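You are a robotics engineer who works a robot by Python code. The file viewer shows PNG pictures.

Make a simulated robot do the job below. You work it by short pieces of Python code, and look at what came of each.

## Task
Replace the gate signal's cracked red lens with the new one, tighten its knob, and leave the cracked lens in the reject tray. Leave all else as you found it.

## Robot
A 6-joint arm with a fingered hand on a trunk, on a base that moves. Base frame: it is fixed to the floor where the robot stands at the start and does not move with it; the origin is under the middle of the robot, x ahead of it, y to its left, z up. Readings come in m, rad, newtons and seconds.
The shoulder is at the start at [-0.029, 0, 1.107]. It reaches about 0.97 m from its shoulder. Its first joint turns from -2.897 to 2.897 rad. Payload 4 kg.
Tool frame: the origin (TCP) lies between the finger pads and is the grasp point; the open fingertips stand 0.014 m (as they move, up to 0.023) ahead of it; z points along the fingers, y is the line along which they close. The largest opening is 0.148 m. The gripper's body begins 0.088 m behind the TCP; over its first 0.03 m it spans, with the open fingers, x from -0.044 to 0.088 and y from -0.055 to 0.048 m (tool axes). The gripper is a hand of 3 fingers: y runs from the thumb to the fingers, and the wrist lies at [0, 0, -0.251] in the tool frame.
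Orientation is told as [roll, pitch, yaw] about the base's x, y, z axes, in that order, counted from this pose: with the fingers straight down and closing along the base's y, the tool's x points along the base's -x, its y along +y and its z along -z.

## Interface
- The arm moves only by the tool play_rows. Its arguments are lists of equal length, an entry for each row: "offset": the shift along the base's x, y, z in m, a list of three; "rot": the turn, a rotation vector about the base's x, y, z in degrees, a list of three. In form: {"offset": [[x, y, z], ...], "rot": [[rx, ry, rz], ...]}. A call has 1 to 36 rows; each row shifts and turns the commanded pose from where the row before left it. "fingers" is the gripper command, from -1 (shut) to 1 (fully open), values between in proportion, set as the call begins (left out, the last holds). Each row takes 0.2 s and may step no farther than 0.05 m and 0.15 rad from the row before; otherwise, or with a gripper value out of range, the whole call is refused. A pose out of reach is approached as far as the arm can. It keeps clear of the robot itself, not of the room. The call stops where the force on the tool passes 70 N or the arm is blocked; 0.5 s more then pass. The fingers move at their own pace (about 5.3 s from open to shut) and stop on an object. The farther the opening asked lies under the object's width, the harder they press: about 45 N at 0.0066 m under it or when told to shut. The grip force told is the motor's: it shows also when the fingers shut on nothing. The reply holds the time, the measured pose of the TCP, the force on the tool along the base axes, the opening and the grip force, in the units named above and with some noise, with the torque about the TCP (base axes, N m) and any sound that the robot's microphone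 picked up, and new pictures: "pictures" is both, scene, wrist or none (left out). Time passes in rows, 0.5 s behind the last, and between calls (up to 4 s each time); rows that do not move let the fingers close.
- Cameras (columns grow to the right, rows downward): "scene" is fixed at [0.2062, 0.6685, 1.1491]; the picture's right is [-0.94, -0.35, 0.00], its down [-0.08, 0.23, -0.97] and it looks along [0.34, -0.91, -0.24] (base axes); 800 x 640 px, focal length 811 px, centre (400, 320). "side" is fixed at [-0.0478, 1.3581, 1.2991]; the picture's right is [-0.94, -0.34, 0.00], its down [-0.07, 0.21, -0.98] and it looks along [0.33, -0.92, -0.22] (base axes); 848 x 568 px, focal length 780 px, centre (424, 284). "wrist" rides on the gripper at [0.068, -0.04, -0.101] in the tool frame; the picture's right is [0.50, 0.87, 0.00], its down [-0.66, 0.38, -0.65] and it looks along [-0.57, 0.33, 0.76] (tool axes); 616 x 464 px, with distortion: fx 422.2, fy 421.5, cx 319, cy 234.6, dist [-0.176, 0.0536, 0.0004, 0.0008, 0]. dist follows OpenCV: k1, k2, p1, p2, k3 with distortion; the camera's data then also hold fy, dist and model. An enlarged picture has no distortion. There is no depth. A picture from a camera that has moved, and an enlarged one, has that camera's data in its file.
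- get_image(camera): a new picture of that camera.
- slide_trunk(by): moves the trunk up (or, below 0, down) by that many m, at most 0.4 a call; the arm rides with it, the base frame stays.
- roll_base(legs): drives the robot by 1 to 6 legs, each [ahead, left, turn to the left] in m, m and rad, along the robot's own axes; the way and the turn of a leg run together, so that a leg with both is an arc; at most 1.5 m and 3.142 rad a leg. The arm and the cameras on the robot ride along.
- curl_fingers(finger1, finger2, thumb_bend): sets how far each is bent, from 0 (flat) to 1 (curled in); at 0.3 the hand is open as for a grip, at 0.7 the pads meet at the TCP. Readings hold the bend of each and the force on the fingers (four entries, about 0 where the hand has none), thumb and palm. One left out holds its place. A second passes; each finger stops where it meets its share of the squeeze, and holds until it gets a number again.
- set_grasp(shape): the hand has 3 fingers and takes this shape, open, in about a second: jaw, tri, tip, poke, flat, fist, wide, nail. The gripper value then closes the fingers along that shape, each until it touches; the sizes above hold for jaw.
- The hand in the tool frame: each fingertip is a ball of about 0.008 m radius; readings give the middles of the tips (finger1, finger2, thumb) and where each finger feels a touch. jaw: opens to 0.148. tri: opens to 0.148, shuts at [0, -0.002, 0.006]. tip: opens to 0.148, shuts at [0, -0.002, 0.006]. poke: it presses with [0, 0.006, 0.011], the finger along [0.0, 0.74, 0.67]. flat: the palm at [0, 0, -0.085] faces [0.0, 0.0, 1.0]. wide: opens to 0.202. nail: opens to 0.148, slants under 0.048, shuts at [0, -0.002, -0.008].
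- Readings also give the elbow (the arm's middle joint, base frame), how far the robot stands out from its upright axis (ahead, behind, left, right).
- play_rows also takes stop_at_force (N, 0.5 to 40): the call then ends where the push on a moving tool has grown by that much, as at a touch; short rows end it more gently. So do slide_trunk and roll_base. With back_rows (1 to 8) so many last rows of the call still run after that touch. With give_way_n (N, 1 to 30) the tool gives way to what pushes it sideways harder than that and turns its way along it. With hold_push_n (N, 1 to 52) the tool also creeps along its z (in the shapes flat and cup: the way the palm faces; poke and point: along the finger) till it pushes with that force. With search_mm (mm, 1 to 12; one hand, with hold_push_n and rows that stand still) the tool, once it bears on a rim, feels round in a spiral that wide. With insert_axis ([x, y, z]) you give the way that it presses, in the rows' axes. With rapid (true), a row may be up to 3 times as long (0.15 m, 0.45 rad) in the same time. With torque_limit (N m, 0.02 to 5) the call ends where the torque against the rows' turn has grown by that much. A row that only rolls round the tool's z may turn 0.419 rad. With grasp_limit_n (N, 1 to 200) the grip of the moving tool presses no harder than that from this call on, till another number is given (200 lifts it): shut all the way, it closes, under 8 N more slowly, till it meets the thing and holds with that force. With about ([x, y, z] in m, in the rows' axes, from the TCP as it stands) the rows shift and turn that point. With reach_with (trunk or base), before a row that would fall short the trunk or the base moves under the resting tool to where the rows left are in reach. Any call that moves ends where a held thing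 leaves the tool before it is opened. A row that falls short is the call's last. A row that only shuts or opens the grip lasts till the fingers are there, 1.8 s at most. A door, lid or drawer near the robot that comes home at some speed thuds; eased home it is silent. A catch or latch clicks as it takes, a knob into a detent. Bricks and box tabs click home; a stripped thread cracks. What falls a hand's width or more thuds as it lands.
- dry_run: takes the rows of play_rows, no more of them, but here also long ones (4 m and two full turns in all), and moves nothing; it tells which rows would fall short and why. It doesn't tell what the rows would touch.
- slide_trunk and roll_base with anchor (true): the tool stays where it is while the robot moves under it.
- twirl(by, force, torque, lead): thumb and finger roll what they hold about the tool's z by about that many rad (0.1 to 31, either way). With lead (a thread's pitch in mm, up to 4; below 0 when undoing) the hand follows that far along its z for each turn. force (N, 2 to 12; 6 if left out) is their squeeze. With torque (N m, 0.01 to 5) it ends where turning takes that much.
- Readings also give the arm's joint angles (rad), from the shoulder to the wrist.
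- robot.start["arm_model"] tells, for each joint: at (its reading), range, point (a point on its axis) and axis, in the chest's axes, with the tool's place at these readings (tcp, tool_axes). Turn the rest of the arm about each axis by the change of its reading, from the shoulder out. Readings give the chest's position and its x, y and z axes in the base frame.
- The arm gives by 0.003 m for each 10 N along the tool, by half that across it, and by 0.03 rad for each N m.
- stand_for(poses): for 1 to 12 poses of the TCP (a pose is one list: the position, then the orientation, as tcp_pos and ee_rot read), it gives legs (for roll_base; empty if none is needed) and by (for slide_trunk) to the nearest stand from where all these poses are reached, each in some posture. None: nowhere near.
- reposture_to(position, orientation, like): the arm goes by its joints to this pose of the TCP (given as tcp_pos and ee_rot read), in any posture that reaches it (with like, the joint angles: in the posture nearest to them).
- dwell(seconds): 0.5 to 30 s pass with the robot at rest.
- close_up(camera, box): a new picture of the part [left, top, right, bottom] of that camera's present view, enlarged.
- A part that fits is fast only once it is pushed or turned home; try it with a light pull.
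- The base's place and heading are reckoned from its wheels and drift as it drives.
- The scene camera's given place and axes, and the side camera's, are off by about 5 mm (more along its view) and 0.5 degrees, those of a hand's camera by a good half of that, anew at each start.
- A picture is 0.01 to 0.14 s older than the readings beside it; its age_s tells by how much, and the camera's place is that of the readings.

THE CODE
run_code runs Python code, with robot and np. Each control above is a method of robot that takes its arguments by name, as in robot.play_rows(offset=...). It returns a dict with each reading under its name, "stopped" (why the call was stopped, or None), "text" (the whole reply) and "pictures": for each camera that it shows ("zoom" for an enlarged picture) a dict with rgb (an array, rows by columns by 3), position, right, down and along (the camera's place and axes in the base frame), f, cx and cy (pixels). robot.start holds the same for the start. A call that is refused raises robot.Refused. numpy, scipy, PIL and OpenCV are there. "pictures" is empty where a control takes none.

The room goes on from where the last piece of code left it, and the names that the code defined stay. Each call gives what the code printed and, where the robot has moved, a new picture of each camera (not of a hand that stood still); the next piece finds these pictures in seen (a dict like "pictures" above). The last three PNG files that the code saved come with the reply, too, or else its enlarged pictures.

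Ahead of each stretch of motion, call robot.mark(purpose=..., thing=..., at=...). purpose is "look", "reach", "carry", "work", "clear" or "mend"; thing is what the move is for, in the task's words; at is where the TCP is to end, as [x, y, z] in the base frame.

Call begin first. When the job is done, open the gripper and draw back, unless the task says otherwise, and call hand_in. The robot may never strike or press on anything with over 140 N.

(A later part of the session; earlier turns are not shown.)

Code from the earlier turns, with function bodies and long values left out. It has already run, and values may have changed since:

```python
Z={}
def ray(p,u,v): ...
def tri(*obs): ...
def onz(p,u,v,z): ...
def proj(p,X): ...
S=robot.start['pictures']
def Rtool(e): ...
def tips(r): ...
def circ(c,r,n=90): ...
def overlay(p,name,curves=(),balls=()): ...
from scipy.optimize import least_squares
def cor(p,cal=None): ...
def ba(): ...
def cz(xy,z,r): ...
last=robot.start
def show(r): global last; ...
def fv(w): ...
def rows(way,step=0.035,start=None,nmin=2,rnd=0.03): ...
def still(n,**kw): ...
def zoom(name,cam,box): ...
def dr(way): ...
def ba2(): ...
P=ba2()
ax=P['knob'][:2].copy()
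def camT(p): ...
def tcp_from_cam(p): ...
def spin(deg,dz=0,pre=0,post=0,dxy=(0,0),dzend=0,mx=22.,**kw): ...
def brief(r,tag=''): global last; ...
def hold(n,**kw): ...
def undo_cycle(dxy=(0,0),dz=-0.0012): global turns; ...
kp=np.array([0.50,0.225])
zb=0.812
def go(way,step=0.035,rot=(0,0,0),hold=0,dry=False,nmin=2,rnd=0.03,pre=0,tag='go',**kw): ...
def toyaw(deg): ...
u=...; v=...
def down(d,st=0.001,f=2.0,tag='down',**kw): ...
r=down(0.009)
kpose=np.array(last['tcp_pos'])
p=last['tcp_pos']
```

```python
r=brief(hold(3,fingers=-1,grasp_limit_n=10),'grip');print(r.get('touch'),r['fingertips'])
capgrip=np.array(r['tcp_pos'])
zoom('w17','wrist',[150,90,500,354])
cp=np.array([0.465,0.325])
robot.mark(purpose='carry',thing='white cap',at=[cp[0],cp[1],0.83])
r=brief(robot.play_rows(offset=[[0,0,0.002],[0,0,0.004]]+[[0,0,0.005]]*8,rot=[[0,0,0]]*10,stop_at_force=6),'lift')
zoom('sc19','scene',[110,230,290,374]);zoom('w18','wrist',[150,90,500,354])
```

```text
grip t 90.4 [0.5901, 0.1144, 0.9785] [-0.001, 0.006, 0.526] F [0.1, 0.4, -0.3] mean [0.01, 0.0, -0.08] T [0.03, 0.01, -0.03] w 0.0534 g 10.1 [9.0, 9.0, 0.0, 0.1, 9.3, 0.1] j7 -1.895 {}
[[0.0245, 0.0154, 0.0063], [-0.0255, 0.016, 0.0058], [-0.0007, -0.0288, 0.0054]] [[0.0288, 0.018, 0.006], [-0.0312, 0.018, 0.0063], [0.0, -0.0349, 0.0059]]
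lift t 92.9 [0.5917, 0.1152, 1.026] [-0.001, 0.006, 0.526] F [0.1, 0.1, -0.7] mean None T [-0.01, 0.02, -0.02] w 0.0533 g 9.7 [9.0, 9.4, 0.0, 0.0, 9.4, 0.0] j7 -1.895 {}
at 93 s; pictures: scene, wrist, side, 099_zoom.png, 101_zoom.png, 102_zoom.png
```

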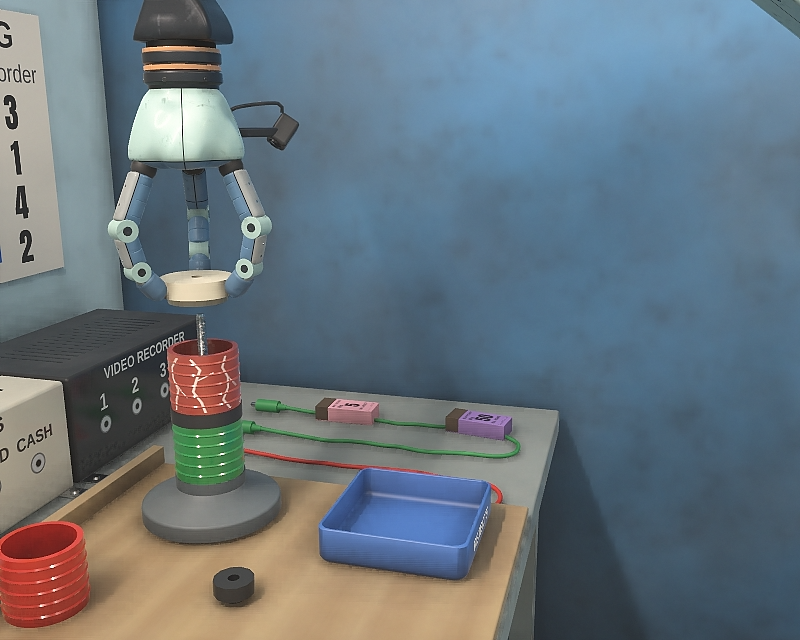

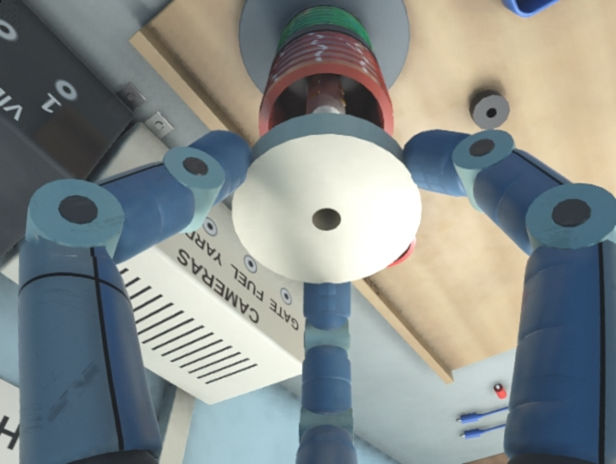

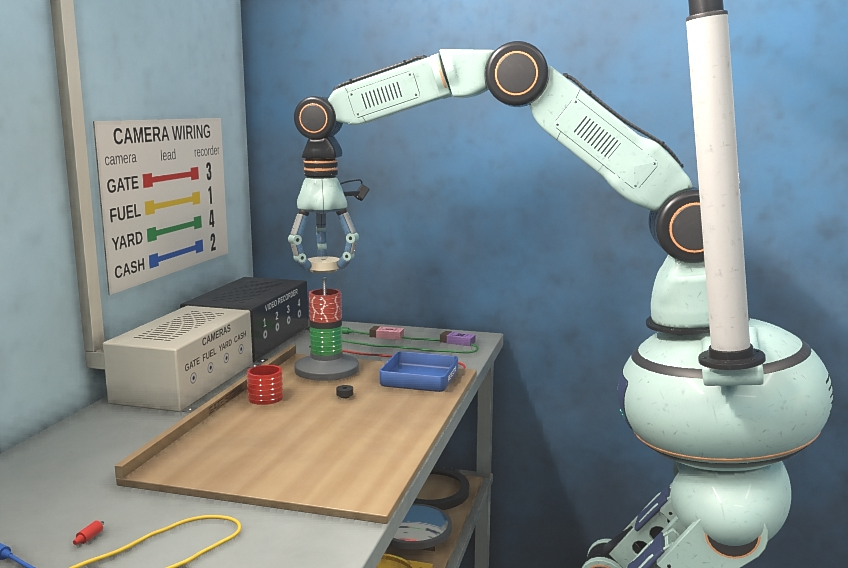

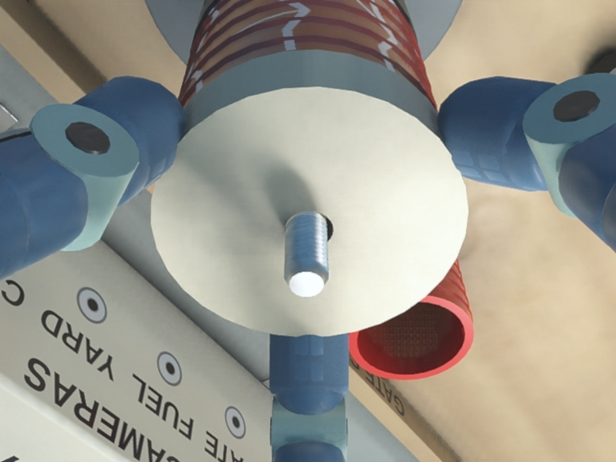

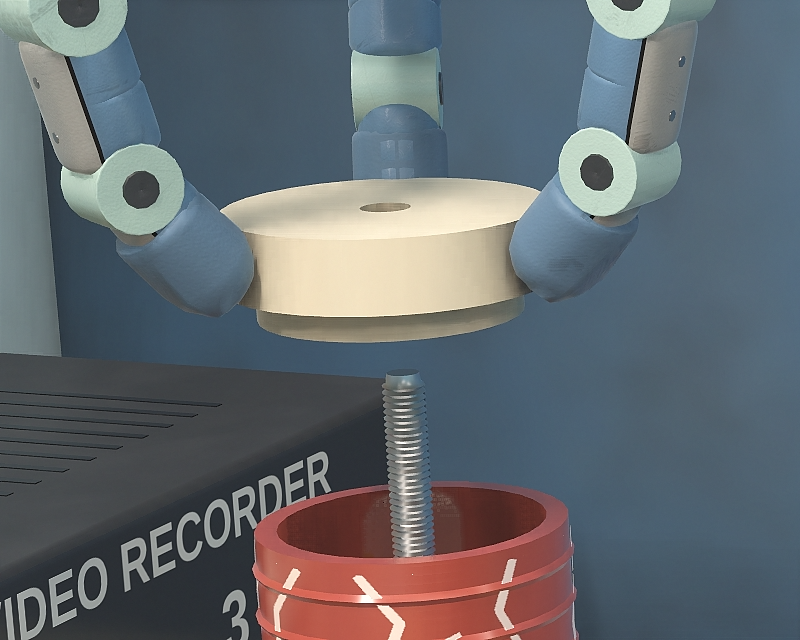

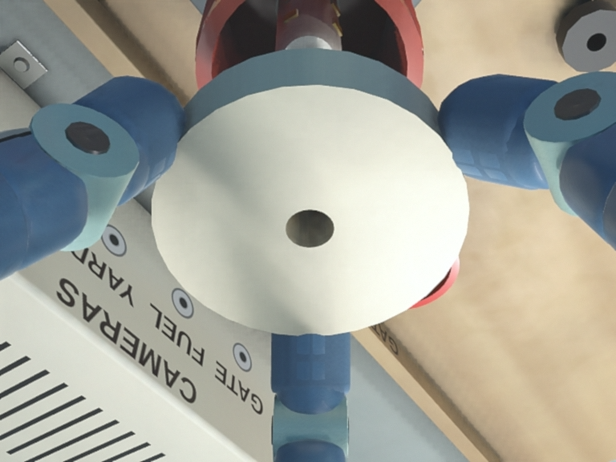

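```python
p=last['tcp_pos']
go([[0.555,0.175,1.028],[cp[0],cp[1],0.93],[cp[0],cp[1],0.8365]],step=0.032,rnd=0.05)
r=down(0.009)
uc,vc=proj(cor(S['side']),[cp[0],cp[1],0.83])[0]
zoom('sd20','side',[uc-70,vc-55,uc+70,vc+39]);zoom('w20','wrist',[150,90,500,354])
```

```text
go t 96.2 [0.464, 0.3238, 0.8342] [-0.001, 0.006, 0.526] F [0.2, -0.8, -1.2] mean None T [0.03, 0.01, -0.03] w 0.0534 g 9.9 [9.0, 9.7, 0.0, 0.0, 10.0, 0.0] j7 -1.436 {}
down t 97.7 [0.4631, 0.3238, 0.8317] [-0.001, 0.006, 0.526] F [-0.2, 0.7, 0.7] mean None T [0.0, 0.01, 0.02] w 0.0536 g 9.7 [9.2, 9.8, 0.0, 0.0, 10.1, 0.1] j7 -1.436 {'stopped': "stopped in row 5: the force on the tool changed by as much as was asked; the commanded pose now lies on the row's line, as far along as the tool got", 'stopped in row 5': "the force on the tool changed by as much as was asked; the commanded pose now lies on the row's line, as far along as the tool got"}
at 98 s; pictures: scene, wrist, side, 106_zoom.png, 107_zoom.png
```

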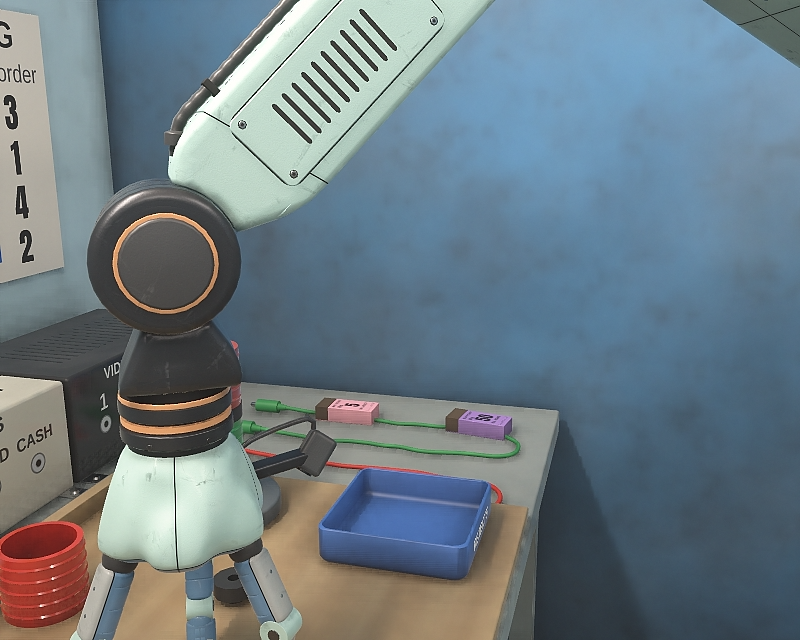

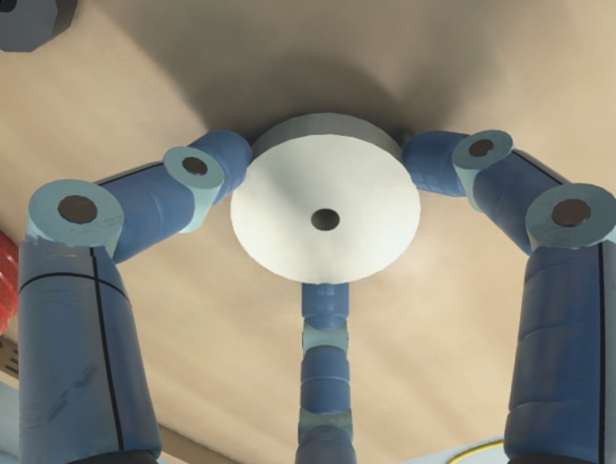

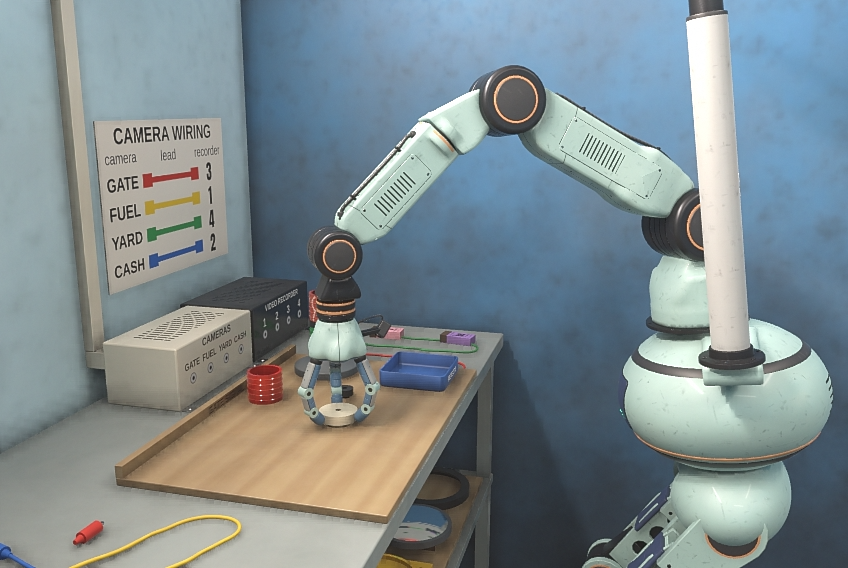

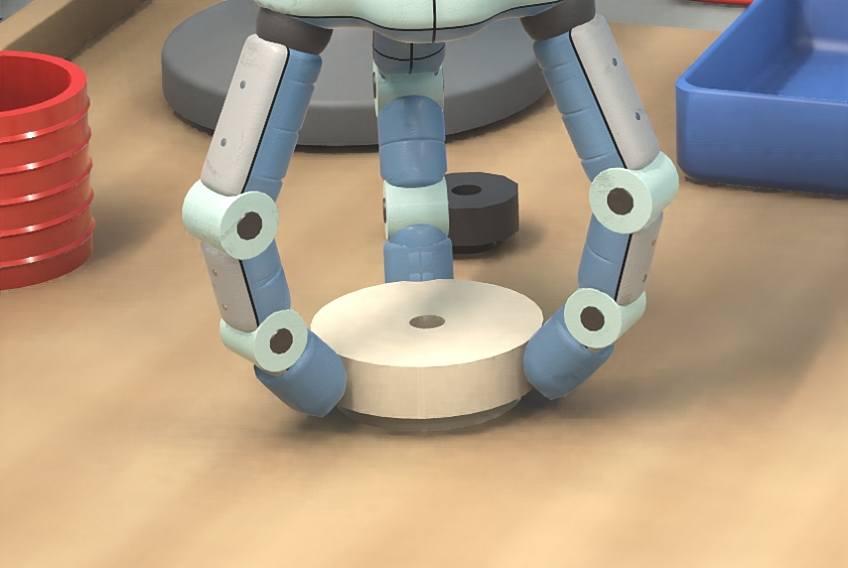

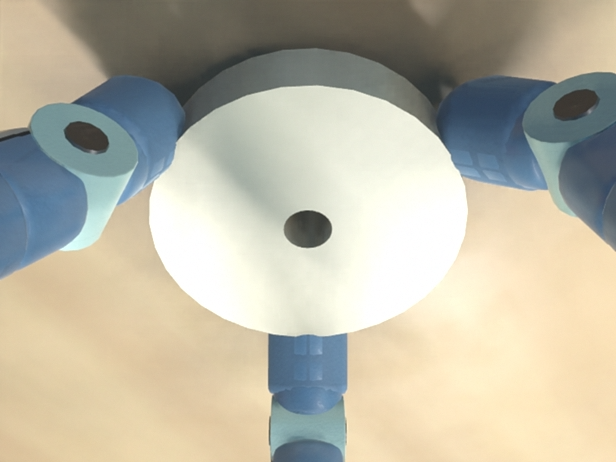

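```python
cpose=np.array(last['tcp_pos'])
robot.mark(purpose='clear',thing='white cap',at=list(cpose))
brief(hold(1,fingers=fv(0.072)),'open')
robot.mark(purpose='reach',thing='cracked red lens',at=[ax[0],ax[1],0.957])
p=last['tcp_pos']
go([[p[0],p[1],0.92],[0.535,0.205,1.035],[ax[0],ax[1],1.035],[ax[0],ax[1],0.958]],fingers=fv(0.080),step=0.032,rnd=0.05)
zoom('sc21','scene',[110,280,300,432]);zoom('w21','wrist',[150,90,500,354])
```

```text
open t 98.7 [0.4631, 0.3238, 0.8317] [-0.001, 0.006, 0.526] F [0.1, -0.1, -0.5] mean [0.24, -0.02, -0.17] T [-0.03, 0.01, 0.02] w 0.071 g 0.1 [0.0, 0.0, 0.0, 0.1, 0.0, 0.1] j7 -1.436 {}
go t 102.3 [0.5904, 0.1135, 0.9577] [0.002, 0.007, 0.527] F [-1.0, -0.7, -1.0] mean None T [0.0, 0.02, 0.01] w 0.079 g 0.0 [0.0, 0.0, 0.0, 0.0, 0.0, 0.0] j7 -1.897 {}
at 102 s; pictures: scene, wrist, side, 111_zoom.png, 112_zoom.png
```

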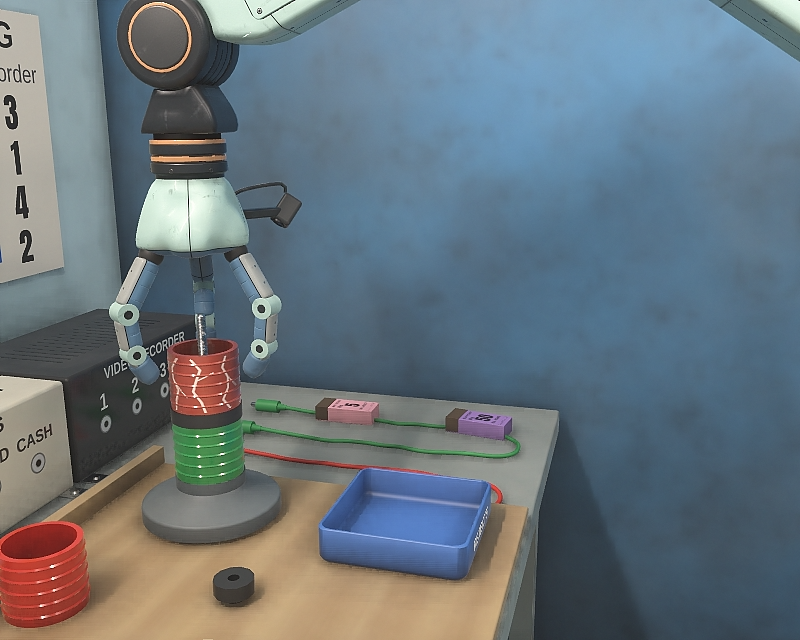

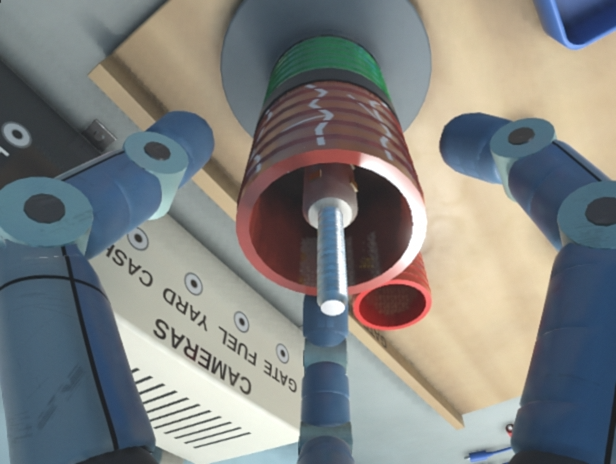

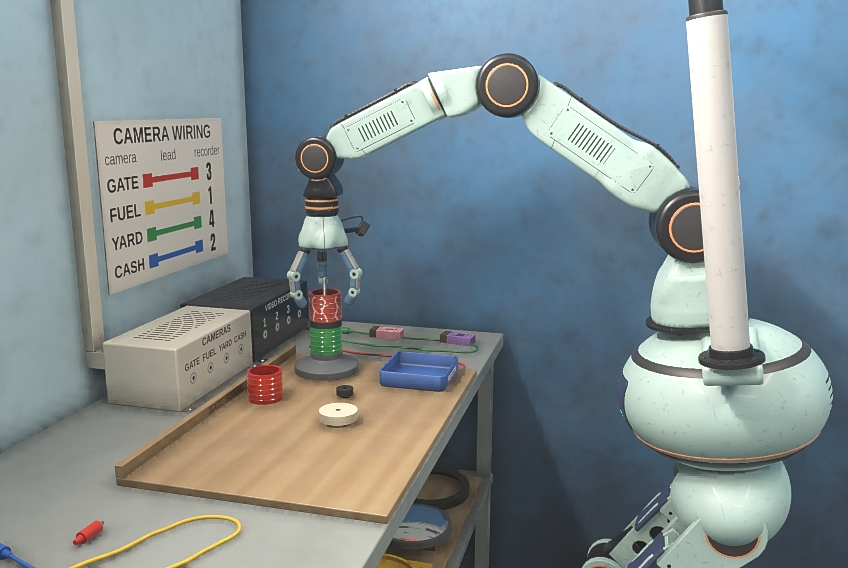

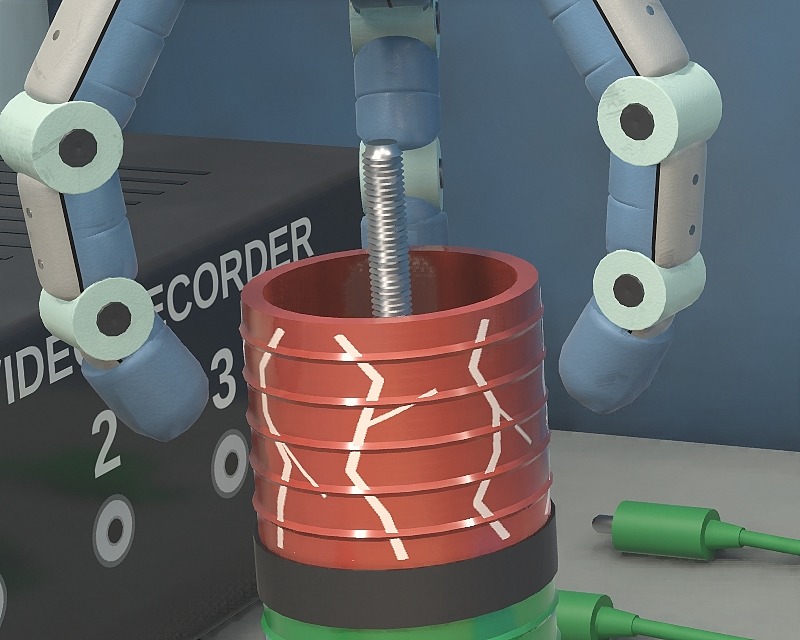

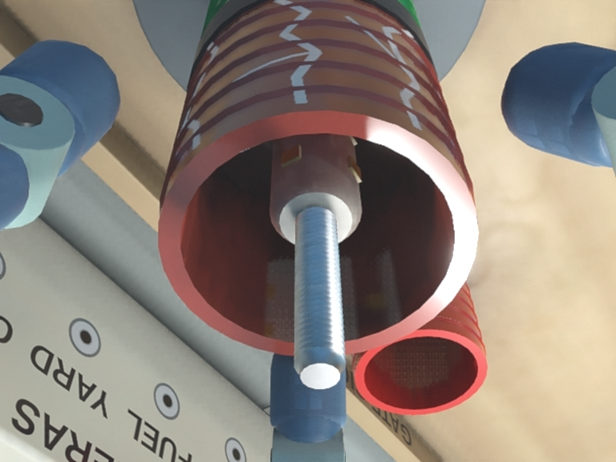

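```python
r=brief(robot.play_rows(offset=[[-0.0011,0.0007,0]]+[[0,0,0]]*6,rot=[[0,0,0]]*7,fingers=-1,grasp_limit_n=10),'grip');print(r.get('touch'),r['fingertips'])
lensgrip=np.array(r['tcp_pos'])
zoom('w22','wrist',[150,90,500,354])
tc=[tri((cor(Z['sc4']),*a),(cor(Z['w3']),*b)) for a,b in [((213,131),(96,317)),((629,176),(245,112)),((548,394),(471,213)),((65,327),(293,391))]]
tray=np.mean([t[0] for t in tc],0);print(tray)
if r['gripper_force']>7:
    robot.mark(purpose='carry',thing='cracked red lens',at=[tray[0],tray[1],0.859])
    r=brief(robot.play_rows(offset=[[0,0,0.002],[0,0,0.004],[0,0,0.005]],rot=[[0,0,0]]*3,stop_at_force=6),'lift')
    if not r['stopped'] and r['wrist_force'][2]>-3:
        p=r['tcp_pos'];go([[p[0],p[1],1.052]],step=0.02)
zoom('sc23','scene',[90,240,340,440]);zoom('w23','wrist',[150,0,500,264])
```

```text
grip t 103.8 [0.5904, 0.114, 0.9581] [-0.002, 0.004, 0.525] F [0.2, -0.3, 0.0] mean [0.15, -0.01, 0.19] T [0.04, 0.0, -0.02] w 0.0524 g 10.3 [9.3, 8.9, 0.0, 0.0, 9.6, 0.0] j7 -1.894 {}
[[0.026, 0.0145, 0.0058], [-0.0246, 0.0149, 0.0058], [-0.0004, -0.0276, 0.0062]] [[0.0302, 0.0179, 0.0053], [-0.0294, 0.0174, 0.0068], [-0.0003, -0.0335, 0.006]]
[0.4123 0.0951 0.8416]
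lift t 104.8 [0.5905, 0.1142, 0.9703] [-0.002, 0.004, 0.525] F [-0.1, -0.2, -0.7] mean None T [-0.03, -0.01, 0.01] w 0.0524 g 10.0 [9.7, 8.5, 0.0, 0.0, 10.1, 0.1] j7 -1.895 {}
go t 106.6 [0.5909, 0.1143, 1.052] [-0.002, 0.004, 0.525] F [0.4, -0.5, -0.4] mean None T [0.0, 0.0, -0.02] w 0.0524 g 9.8 [9.7, 8.4, 0.0, 0.0, 10.1, 0.1] j7 -1.897 {}
at 107 s; pictures: scene, wrist, side, 115_zoom.png, 118_zoom.png, 119_zoom.png
```

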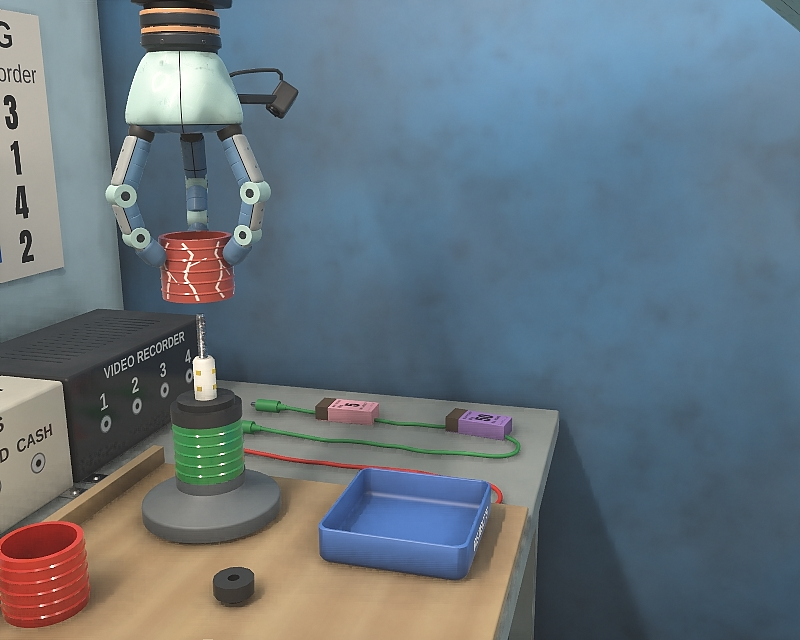

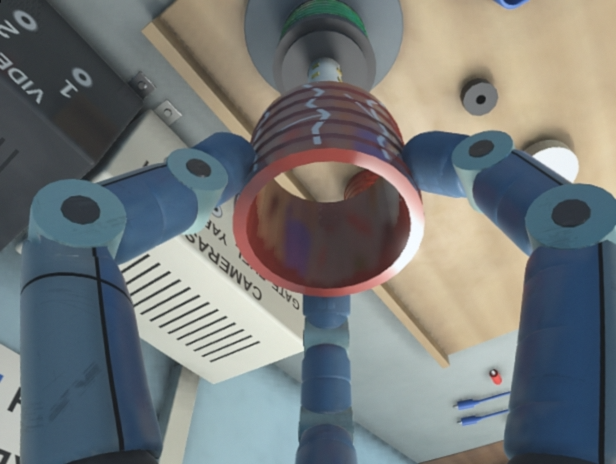

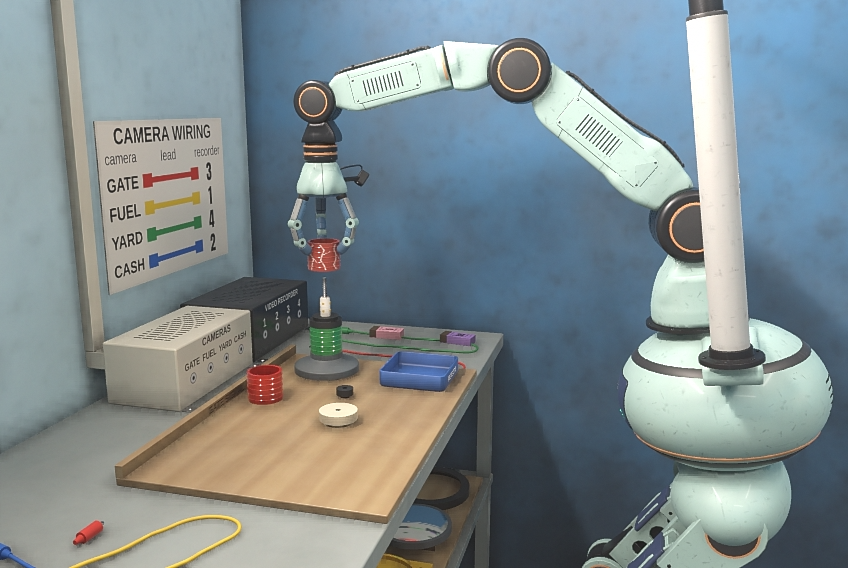

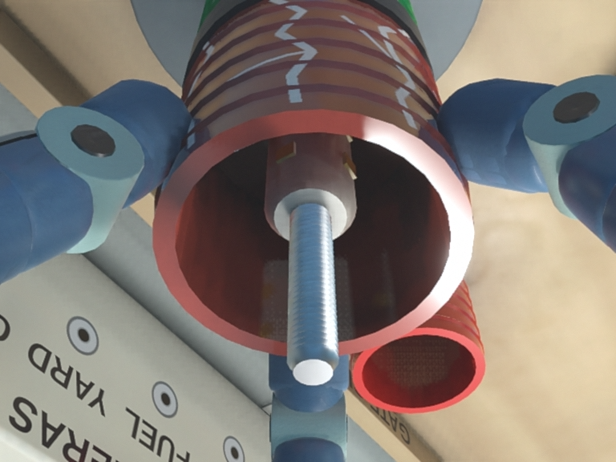

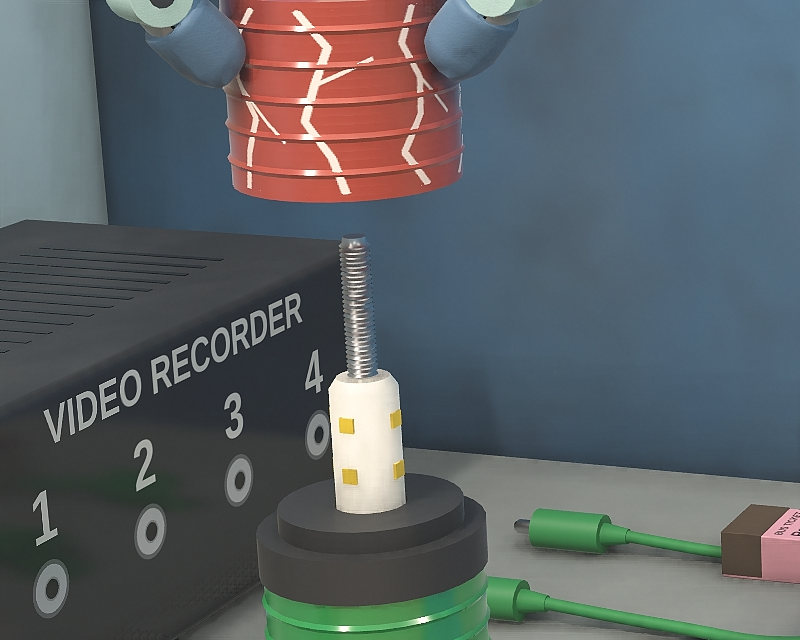

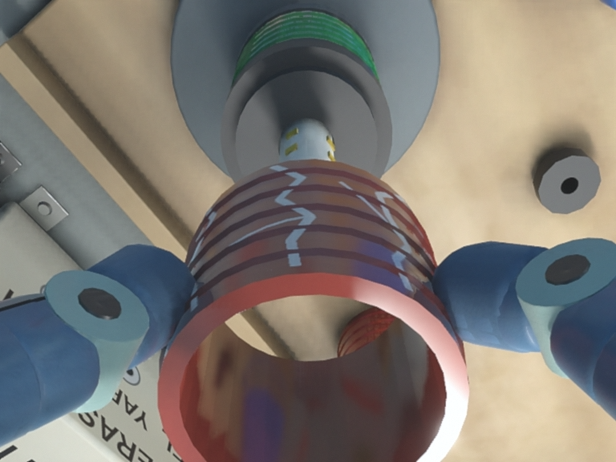

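```python
go([[0.52,0.107,1.052],[tray[0],tray[1],0.98],[tray[0],tray[1],0.866]],step=0.032,rnd=0.05)
r=down(0.014)
zoom('sc24','scene',[300,420,540,612]);zoom('sc25','scene',[120,305,290,441])
```

```text
go t 109.4 [0.4117, 0.0937, 0.8647] [-0.002, 0.004, 0.525] F [0.5, -0.4, -0.3] mean None T [-0.01, 0.0, 0.0] w 0.0528 g 10.1 [10.4, 8.0, 0.1, 0.0, 10.6, 0.1] j7 -1.826 {}
down t 111.6 [0.4099, 0.0966, 0.8599] [-0.002, 0.004, 0.525] F [0.2, -0.1, 1.3] mean None T [-0.02, -0.01, -0.03] w 0.0521 g 9.3 [9.6, 8.6, 0.0, 0.0, 10.0, 0.0] j7 -1.82 {'stopped': "stopped in row 9: the force on the tool changed by as much as was asked; the commanded pose now lies on the row's line, as far along as the tool got", 'stopped in row 9': "the force on the tool changed by as much as was asked; the commanded pose now lies on the row's line, as far along as the tool got"}
at 112 s; pictures: scene, wrist, side, 123_zoom.png, 124_zoom.png
```

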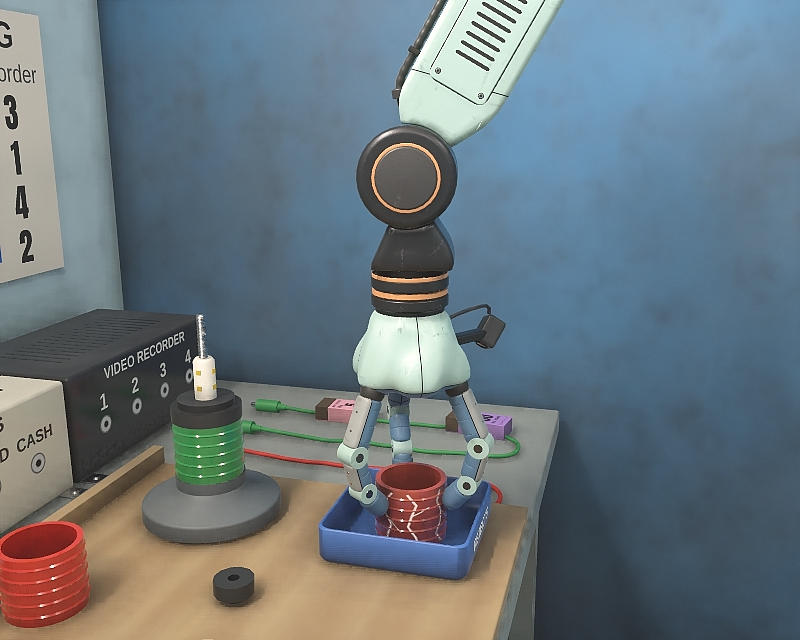

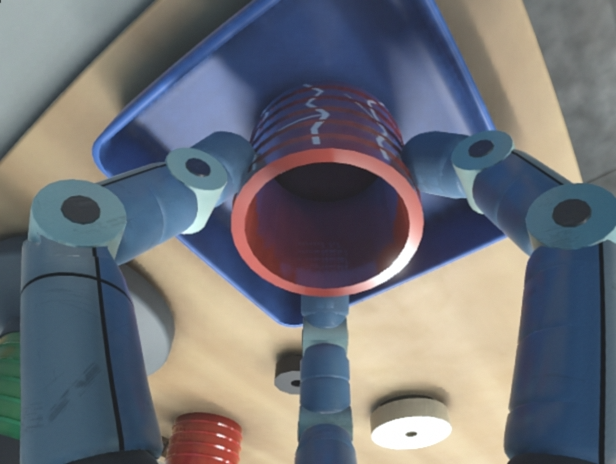

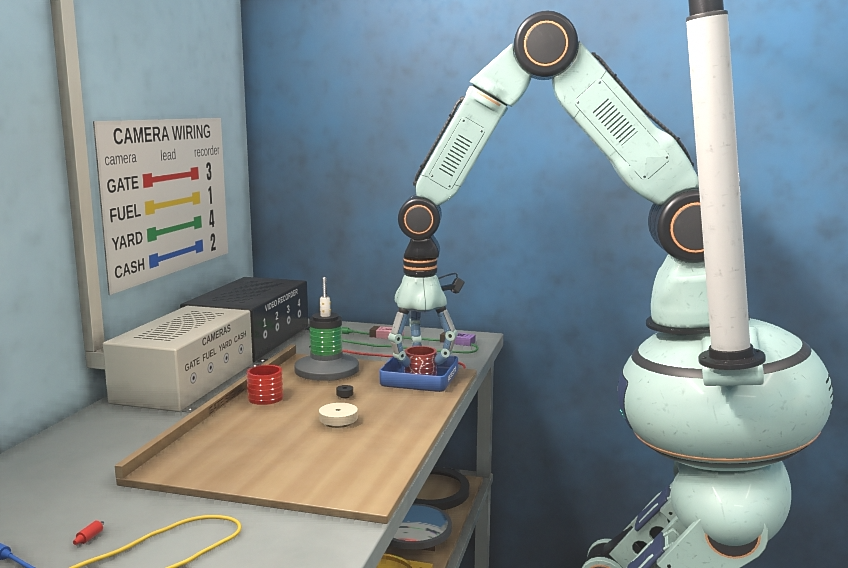

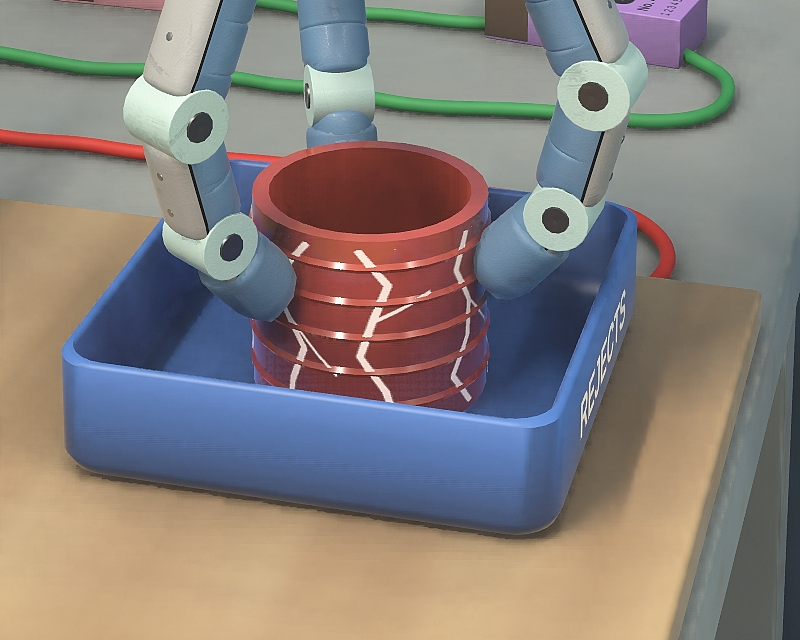

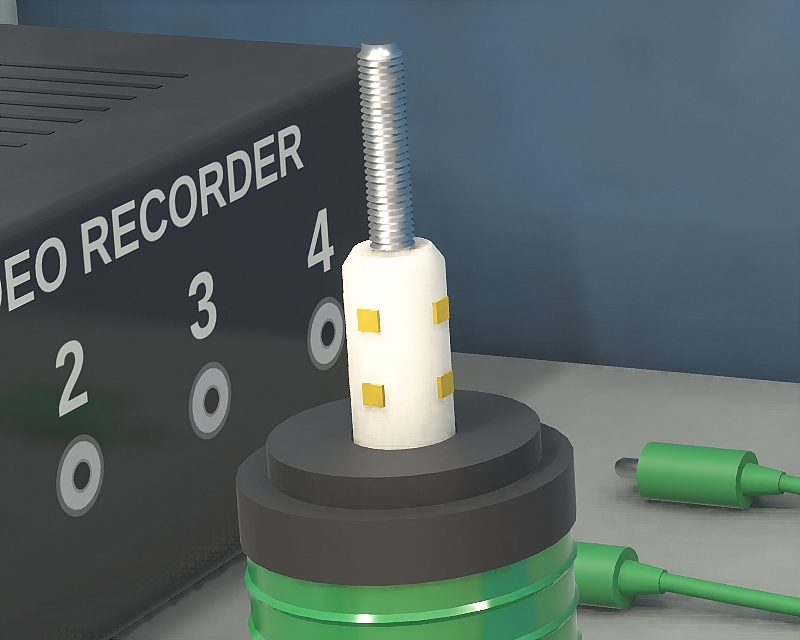

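```python
robot.mark(purpose='clear',thing='cracked red lens',at=list(last['tcp_pos']))
brief(hold(1,fingers=fv(0.072)),'open')
ln=P['lens'][:2].copy()
robot.mark(purpose='reach',thing='new red lens',at=[ln[0],ln[1],0.856])
p=last['tcp_pos']
way=[[p[0],p[1],0.925],[0.47,0.245,0.925],[ln[0],ln[1],0.915],[ln[0],ln[1],0.8565]]
t=go(way,step=0.034,rnd=0.07,dry=True);print(t)
if t.startswith('every'):
    go(way,fingers=fv(0.082),step=0.034,rnd=0.07)
zoom('sc26','scene',[0,480,200,640]);zoom('w26','wrist',[150,90,500,354])
```

```text
open t 112.8 [0.4099, 0.0965, 0.8595] [-0.002, 0.004, 0.525] F [0.4, 0.3, 0.4] mean [-0.07, 0.16, 0.38] T [0.01, 0.01, -0.02] w 0.0711 g 0.1 [0.1, 0.1, 0.0, 0.1, 0.1, 0.0] j7 -1.82 {}
every row is in reach
fingertips at the last pose, as now bent (base frame): [[0.581, 0.275, 0.85], [0.647, 0.314, 0.85], [0.647, 0.238, 0.85]]
go t 116.0 [0.6248, 0.2733, 0.8563] [-0.004, 0.007, 0.526] F [-0.4, -0.1, -0.3] mean None T [-0.01, 0.0, 0.01] w 0.0815 g 0.1 [0.0, 0.1, 0.0, 0.1, 0.0, 0.1] j7 -1.679 {}
at 116 s; pictures: scene, wrist, side, 129_zoom.png, 130_zoom.png
```

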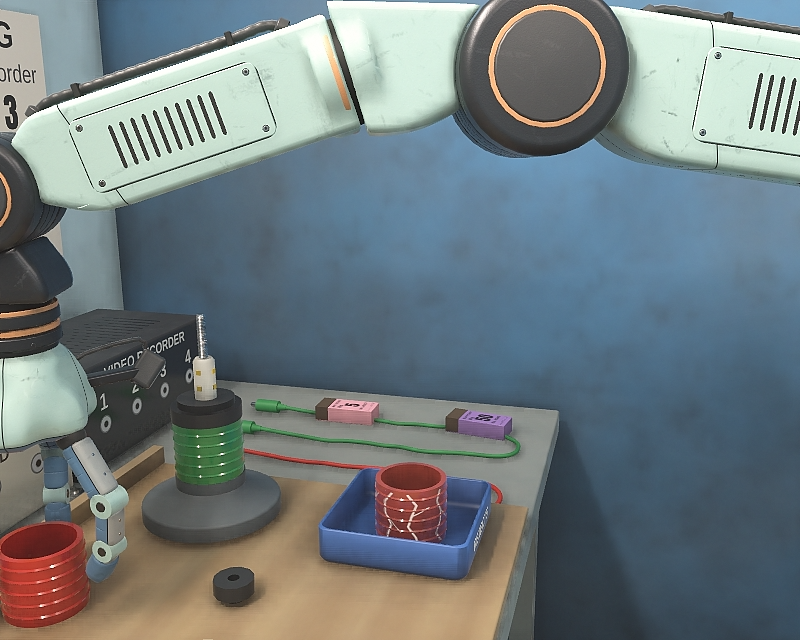

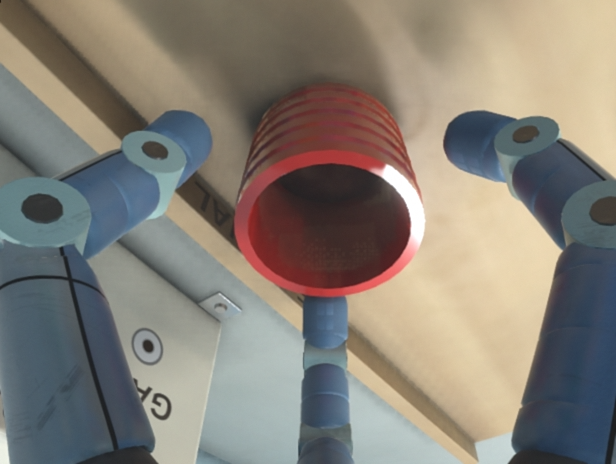

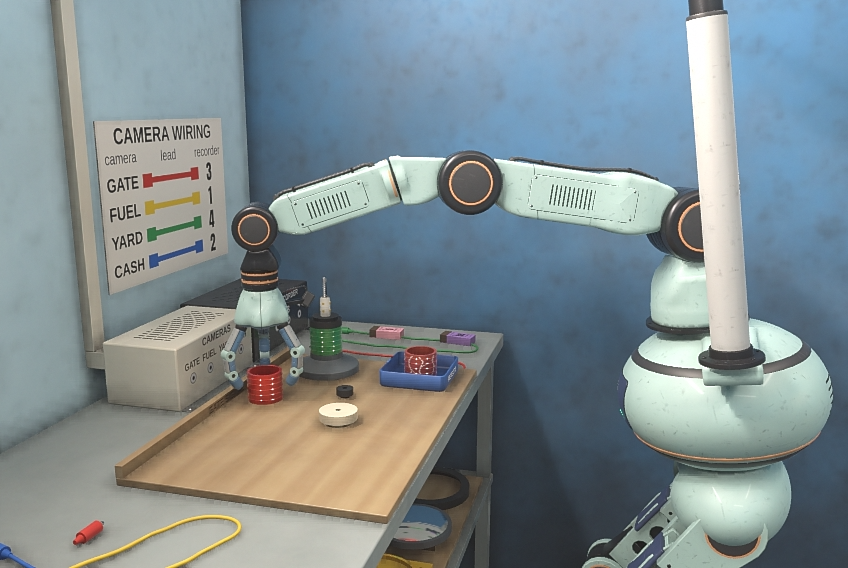

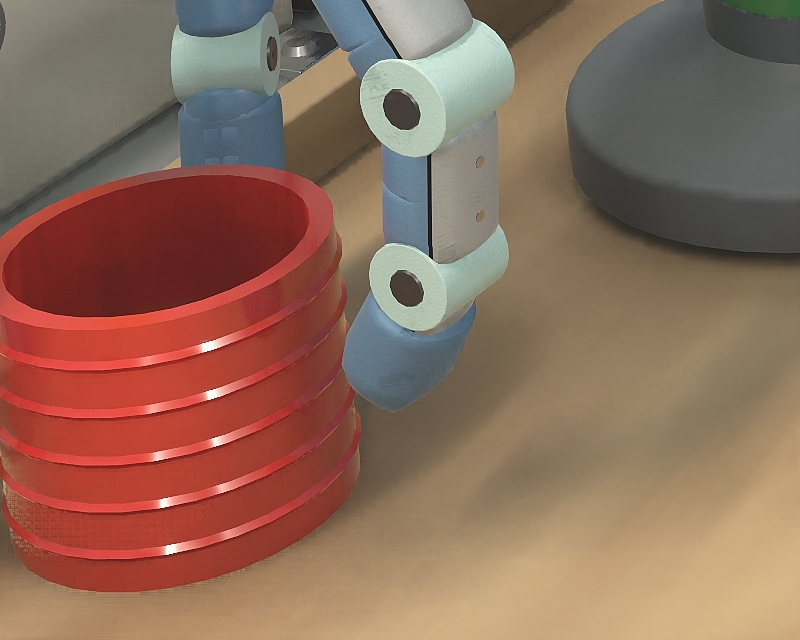

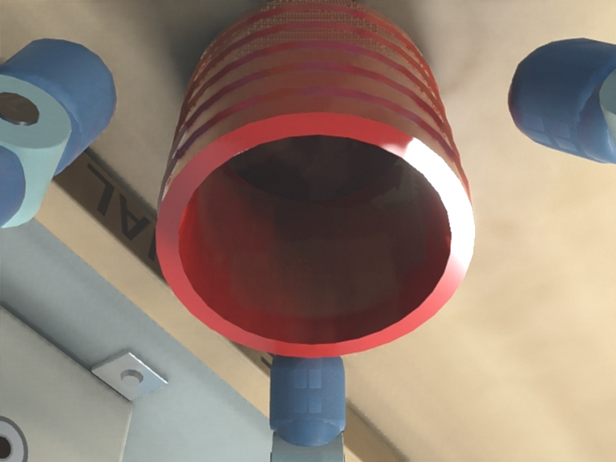

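```python
r=brief(hold(3,fingers=-1,grasp_limit_n=10),'grip');print(r.get('touch'))
newgrip=np.array(r['tcp_pos'])
robot.mark(purpose='carry',thing='new red lens',at=[ax[0],ax[1],0.958])
p=last['tcp_pos']
way=[[p[0]-0.003,p[1],0.95],[0.595,0.20,1.06],[ax[0],ax[1],1.06],[ax[0],ax[1],0.970]]
t=go(way,step=0.028,rnd=0.03,dry=True);print(t)
if t.startswith('every') and r['gripper_force']>7:
    go(way,step=0.028,rnd=0.03)
zoom('sc27','scene',[120,305,290,441]);zoom('w27','wrist',[150,90,500,354]);zoom('w28','wrist',[200,0,460,196])
```

```text
grip t 117.9 [0.6248, 0.2734, 0.8561] [-0.002, 0.003, 0.528] F [0.1, 1.0, -0.2] mean [-0.12, -0.15, 0.19] T [0.06, 0.01, 0.0] w 0.0518 g 9.9 [9.1, 8.7, 0.1, 0.1, 9.6, 0.1] j7 -1.679 {}
[[0.0248, 0.0144, 0.0064], [-0.0253, 0.0151, 0.0057], [0.0012, -0.0266, 0.0058]]
every row is in reach
fingertips at the last pose, as now bent (base frame): [[0.555, 0.117, 0.964], [0.606, 0.147, 0.964], [0.606, 0.088, 0.964]]
go t 121.5 [0.5904, 0.1159, 0.9709] [-0.004, 0.006, 0.529] F [0.8, 0.0, -0.9] mean None T [0.01, 0.01, -0.05] w 0.0521 g 9.9 [10.2, 9.1, 0.1, 0.0, 9.8, 0.0] j7 -1.892 {}
at 122 s; pictures: scene, wrist, side, 135_zoom.png, 136_zoom.png, 137_zoom.png
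```

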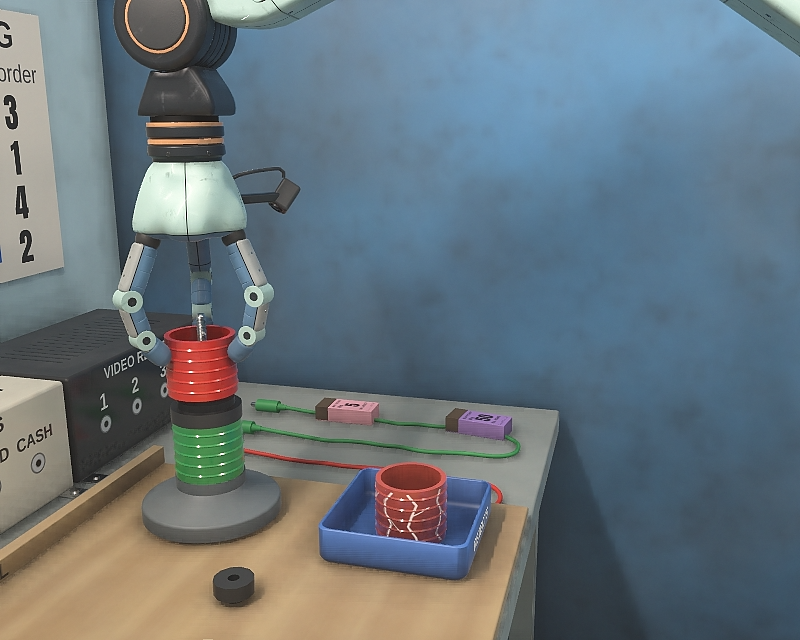

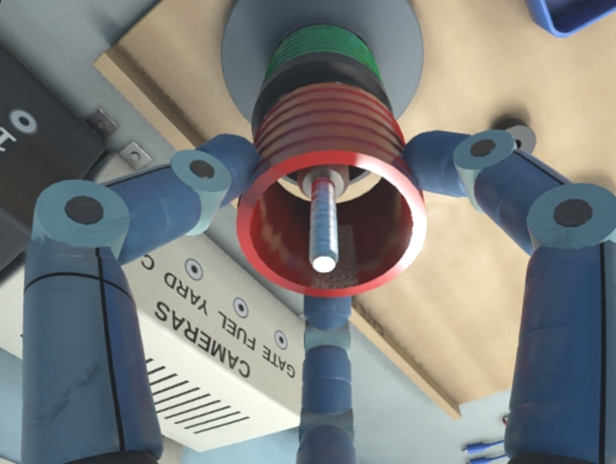

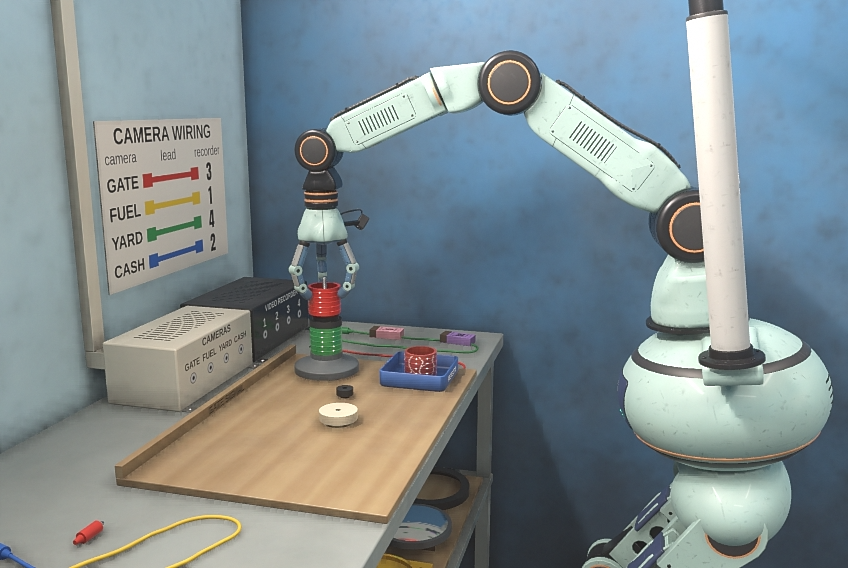

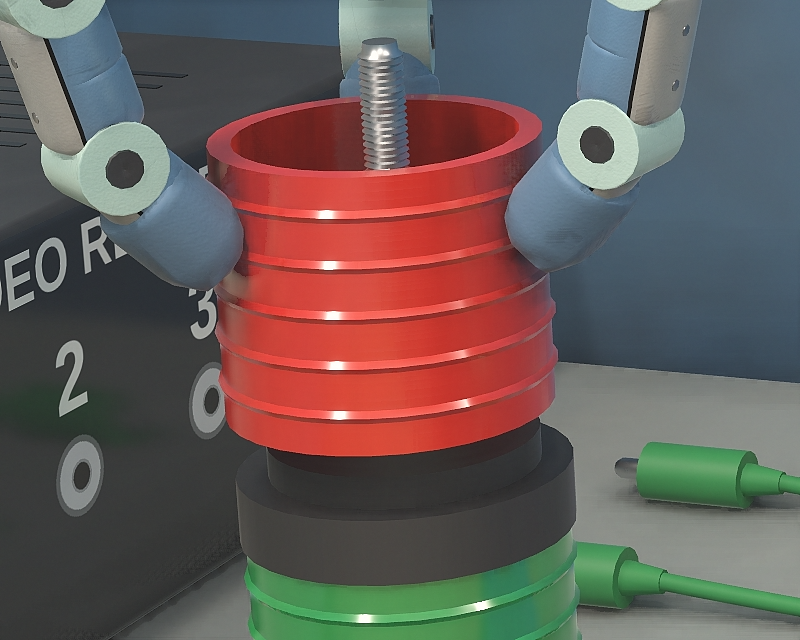

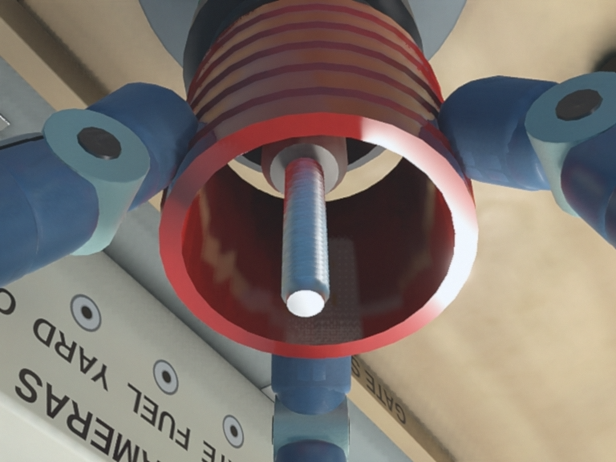

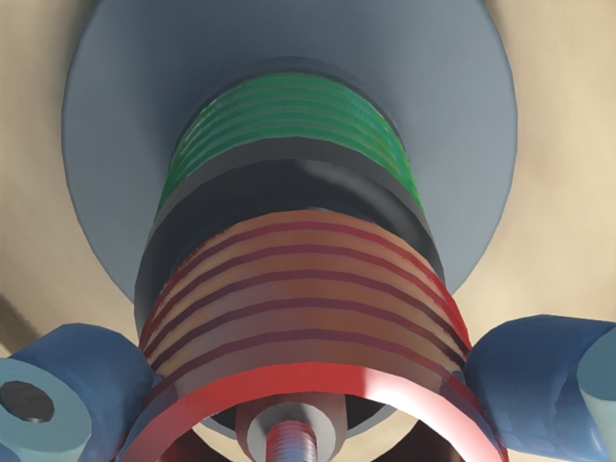

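```python
from scipy.ndimage import map_coordinates,gaussian_filter
def edges(p,c,r,a0,a1,win=6,n=40):
    a=np.radians(np.linspace(a0,a1,n));d=np.stack([np.cos(a),np.sin(a),0*a],1);t=np.stack([-np.sin(a),np.cos(a),0*a],1)
    q=proj(p,c+r*d);tt=proj(p,c+r*d+1e-4*t)-q;tt/=np.linalg.norm(tt,axis=1)[:,None];nn=np.stack([tt[:,1],-tt[:,0]],1)
    im=gaussian_filter(p['rgb'].astype(float),(0.8,0.8,0));s=np.arange(-win,win+.01,0.25);out=[]
    for qi,ni in zip(q,nn):
        pts=qi+s[:,None]*ni
        v=np.stack([map_coordinates(im[...,k],[pts[:,1],pts[:,0]],order=1,mode='nearest') for k in range(3)],1)
        g=np.linalg.norm(v[4:]-v[:-4],axis=1);out.append(pts[2+np.argmax(g)])
    return np.array(out)
def cdist(p,c,r,E):
    q=proj(p,circ(c,r,721));d=E[:,None]-q[None];i=np.argmin((d**2).sum(2),1).clip(1,719)
    t=q[i+1]-q[i-1];t/=np.linalg.norm(t,axis=1)[:,None];e=E-q[i]
    return e[:,0]*t[:,1]-e[:,1]*t[:,0]
def fitc(p,c,r,arcs,free='xy',wins=(8,4,3)):
    x=np.r_[c,r].astype(float);idx=['xyzr'.index(k) for k in free]
    for w in wins:
        E=np.vstack([edges(p,x[:3],x[3],a0,a1,w) for a0,a1 in arcs])
        def f(v):
            y=x.copy();y[idx]=v;return cdist(p,y[:3],y[3],E)
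        s=least_squares(f,x[idx],loss='cauchy',f_scale=0.7,x_scale=1e-3,diff_step=1e-5);x[idx]=s.x
    return x,float(np.median(np.abs(s.fun)))
sc=cor(Z['sc27']);w=cor(Z['w28']);sc0=cor(Z['sc25'])
print('spigot',fitc(sc0,[*ax,0.9197],0.0243,[(225,275),(335,385)],'zr'))
print('spacer low',fitc(sc0,[*ax,0.9017],0.030,[(50,200)],'xyz'))
A=fitc(sc,[ax[0],ax[1]+0.003,0.9267],0.029,[(45,205)],'xyz');print('lens low scene',A)
B=fitc(sc,[ax[0],ax[1]+0.003,0.9767],0.029,[(205,275),(335,400)],'xyz');print('lens top scene',B)
C=fitc(w,[*ax,0.9017],0.030,[(185,295)],'xy');print('spacer low wrist',C)
D=fitc(w,A[0][:3],0.029,[(200,280)],'xy');print('lens low wrist',D)
E=fitc(cor(Z['w27']),B[0][:3],0.025,[(0,360)],'xyz');print('lens top wrist',E)
print('rod top wrist',onz(cor(Z['w27']),305,303,0.9925))
overlay(sc,'a.png',[circ(A[0][:3],.029),circ(B[0][:3],.029),cz(ax,0.9017,.03),cz(ax,0.9137,.03)])
overlay(w,'b.png',[circ(C[0][:3],.03),circ(D[0][:3],.029),circ(E[0][:3],.025)])
```

```text
spigot (array([0.5896, 0.114 , 0.9199, 0.0243]), 0.2584623518110323)
spacer low (array([0.5908, 0.1123, 0.9012, 0.03  ]), 0.23460513248481057)
lens low scene (array([0.5907, 0.1154, 0.9259, 0.029 ]), 0.2435868745339657)
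lens top scene (array([0.5901, 0.1162, 0.9764, 0.029 ]), 0.2582076966996396)
spacer low wrist (array([0.591 , 0.115 , 0.9017, 0.03  ]), 0.2346450361125241)
lens low wrist (array([0.5903, 0.1163, 0.9259, 0.029 ]), 1.5063104486428651)
lens top wrist (array([0.5906, 0.1189, 0.9767, 0.025 ]), 0.25891846957175824)
rod top wrist [0.5913 0.1153 0.9925]
at 122 s; pictures: a.png, b.png
```

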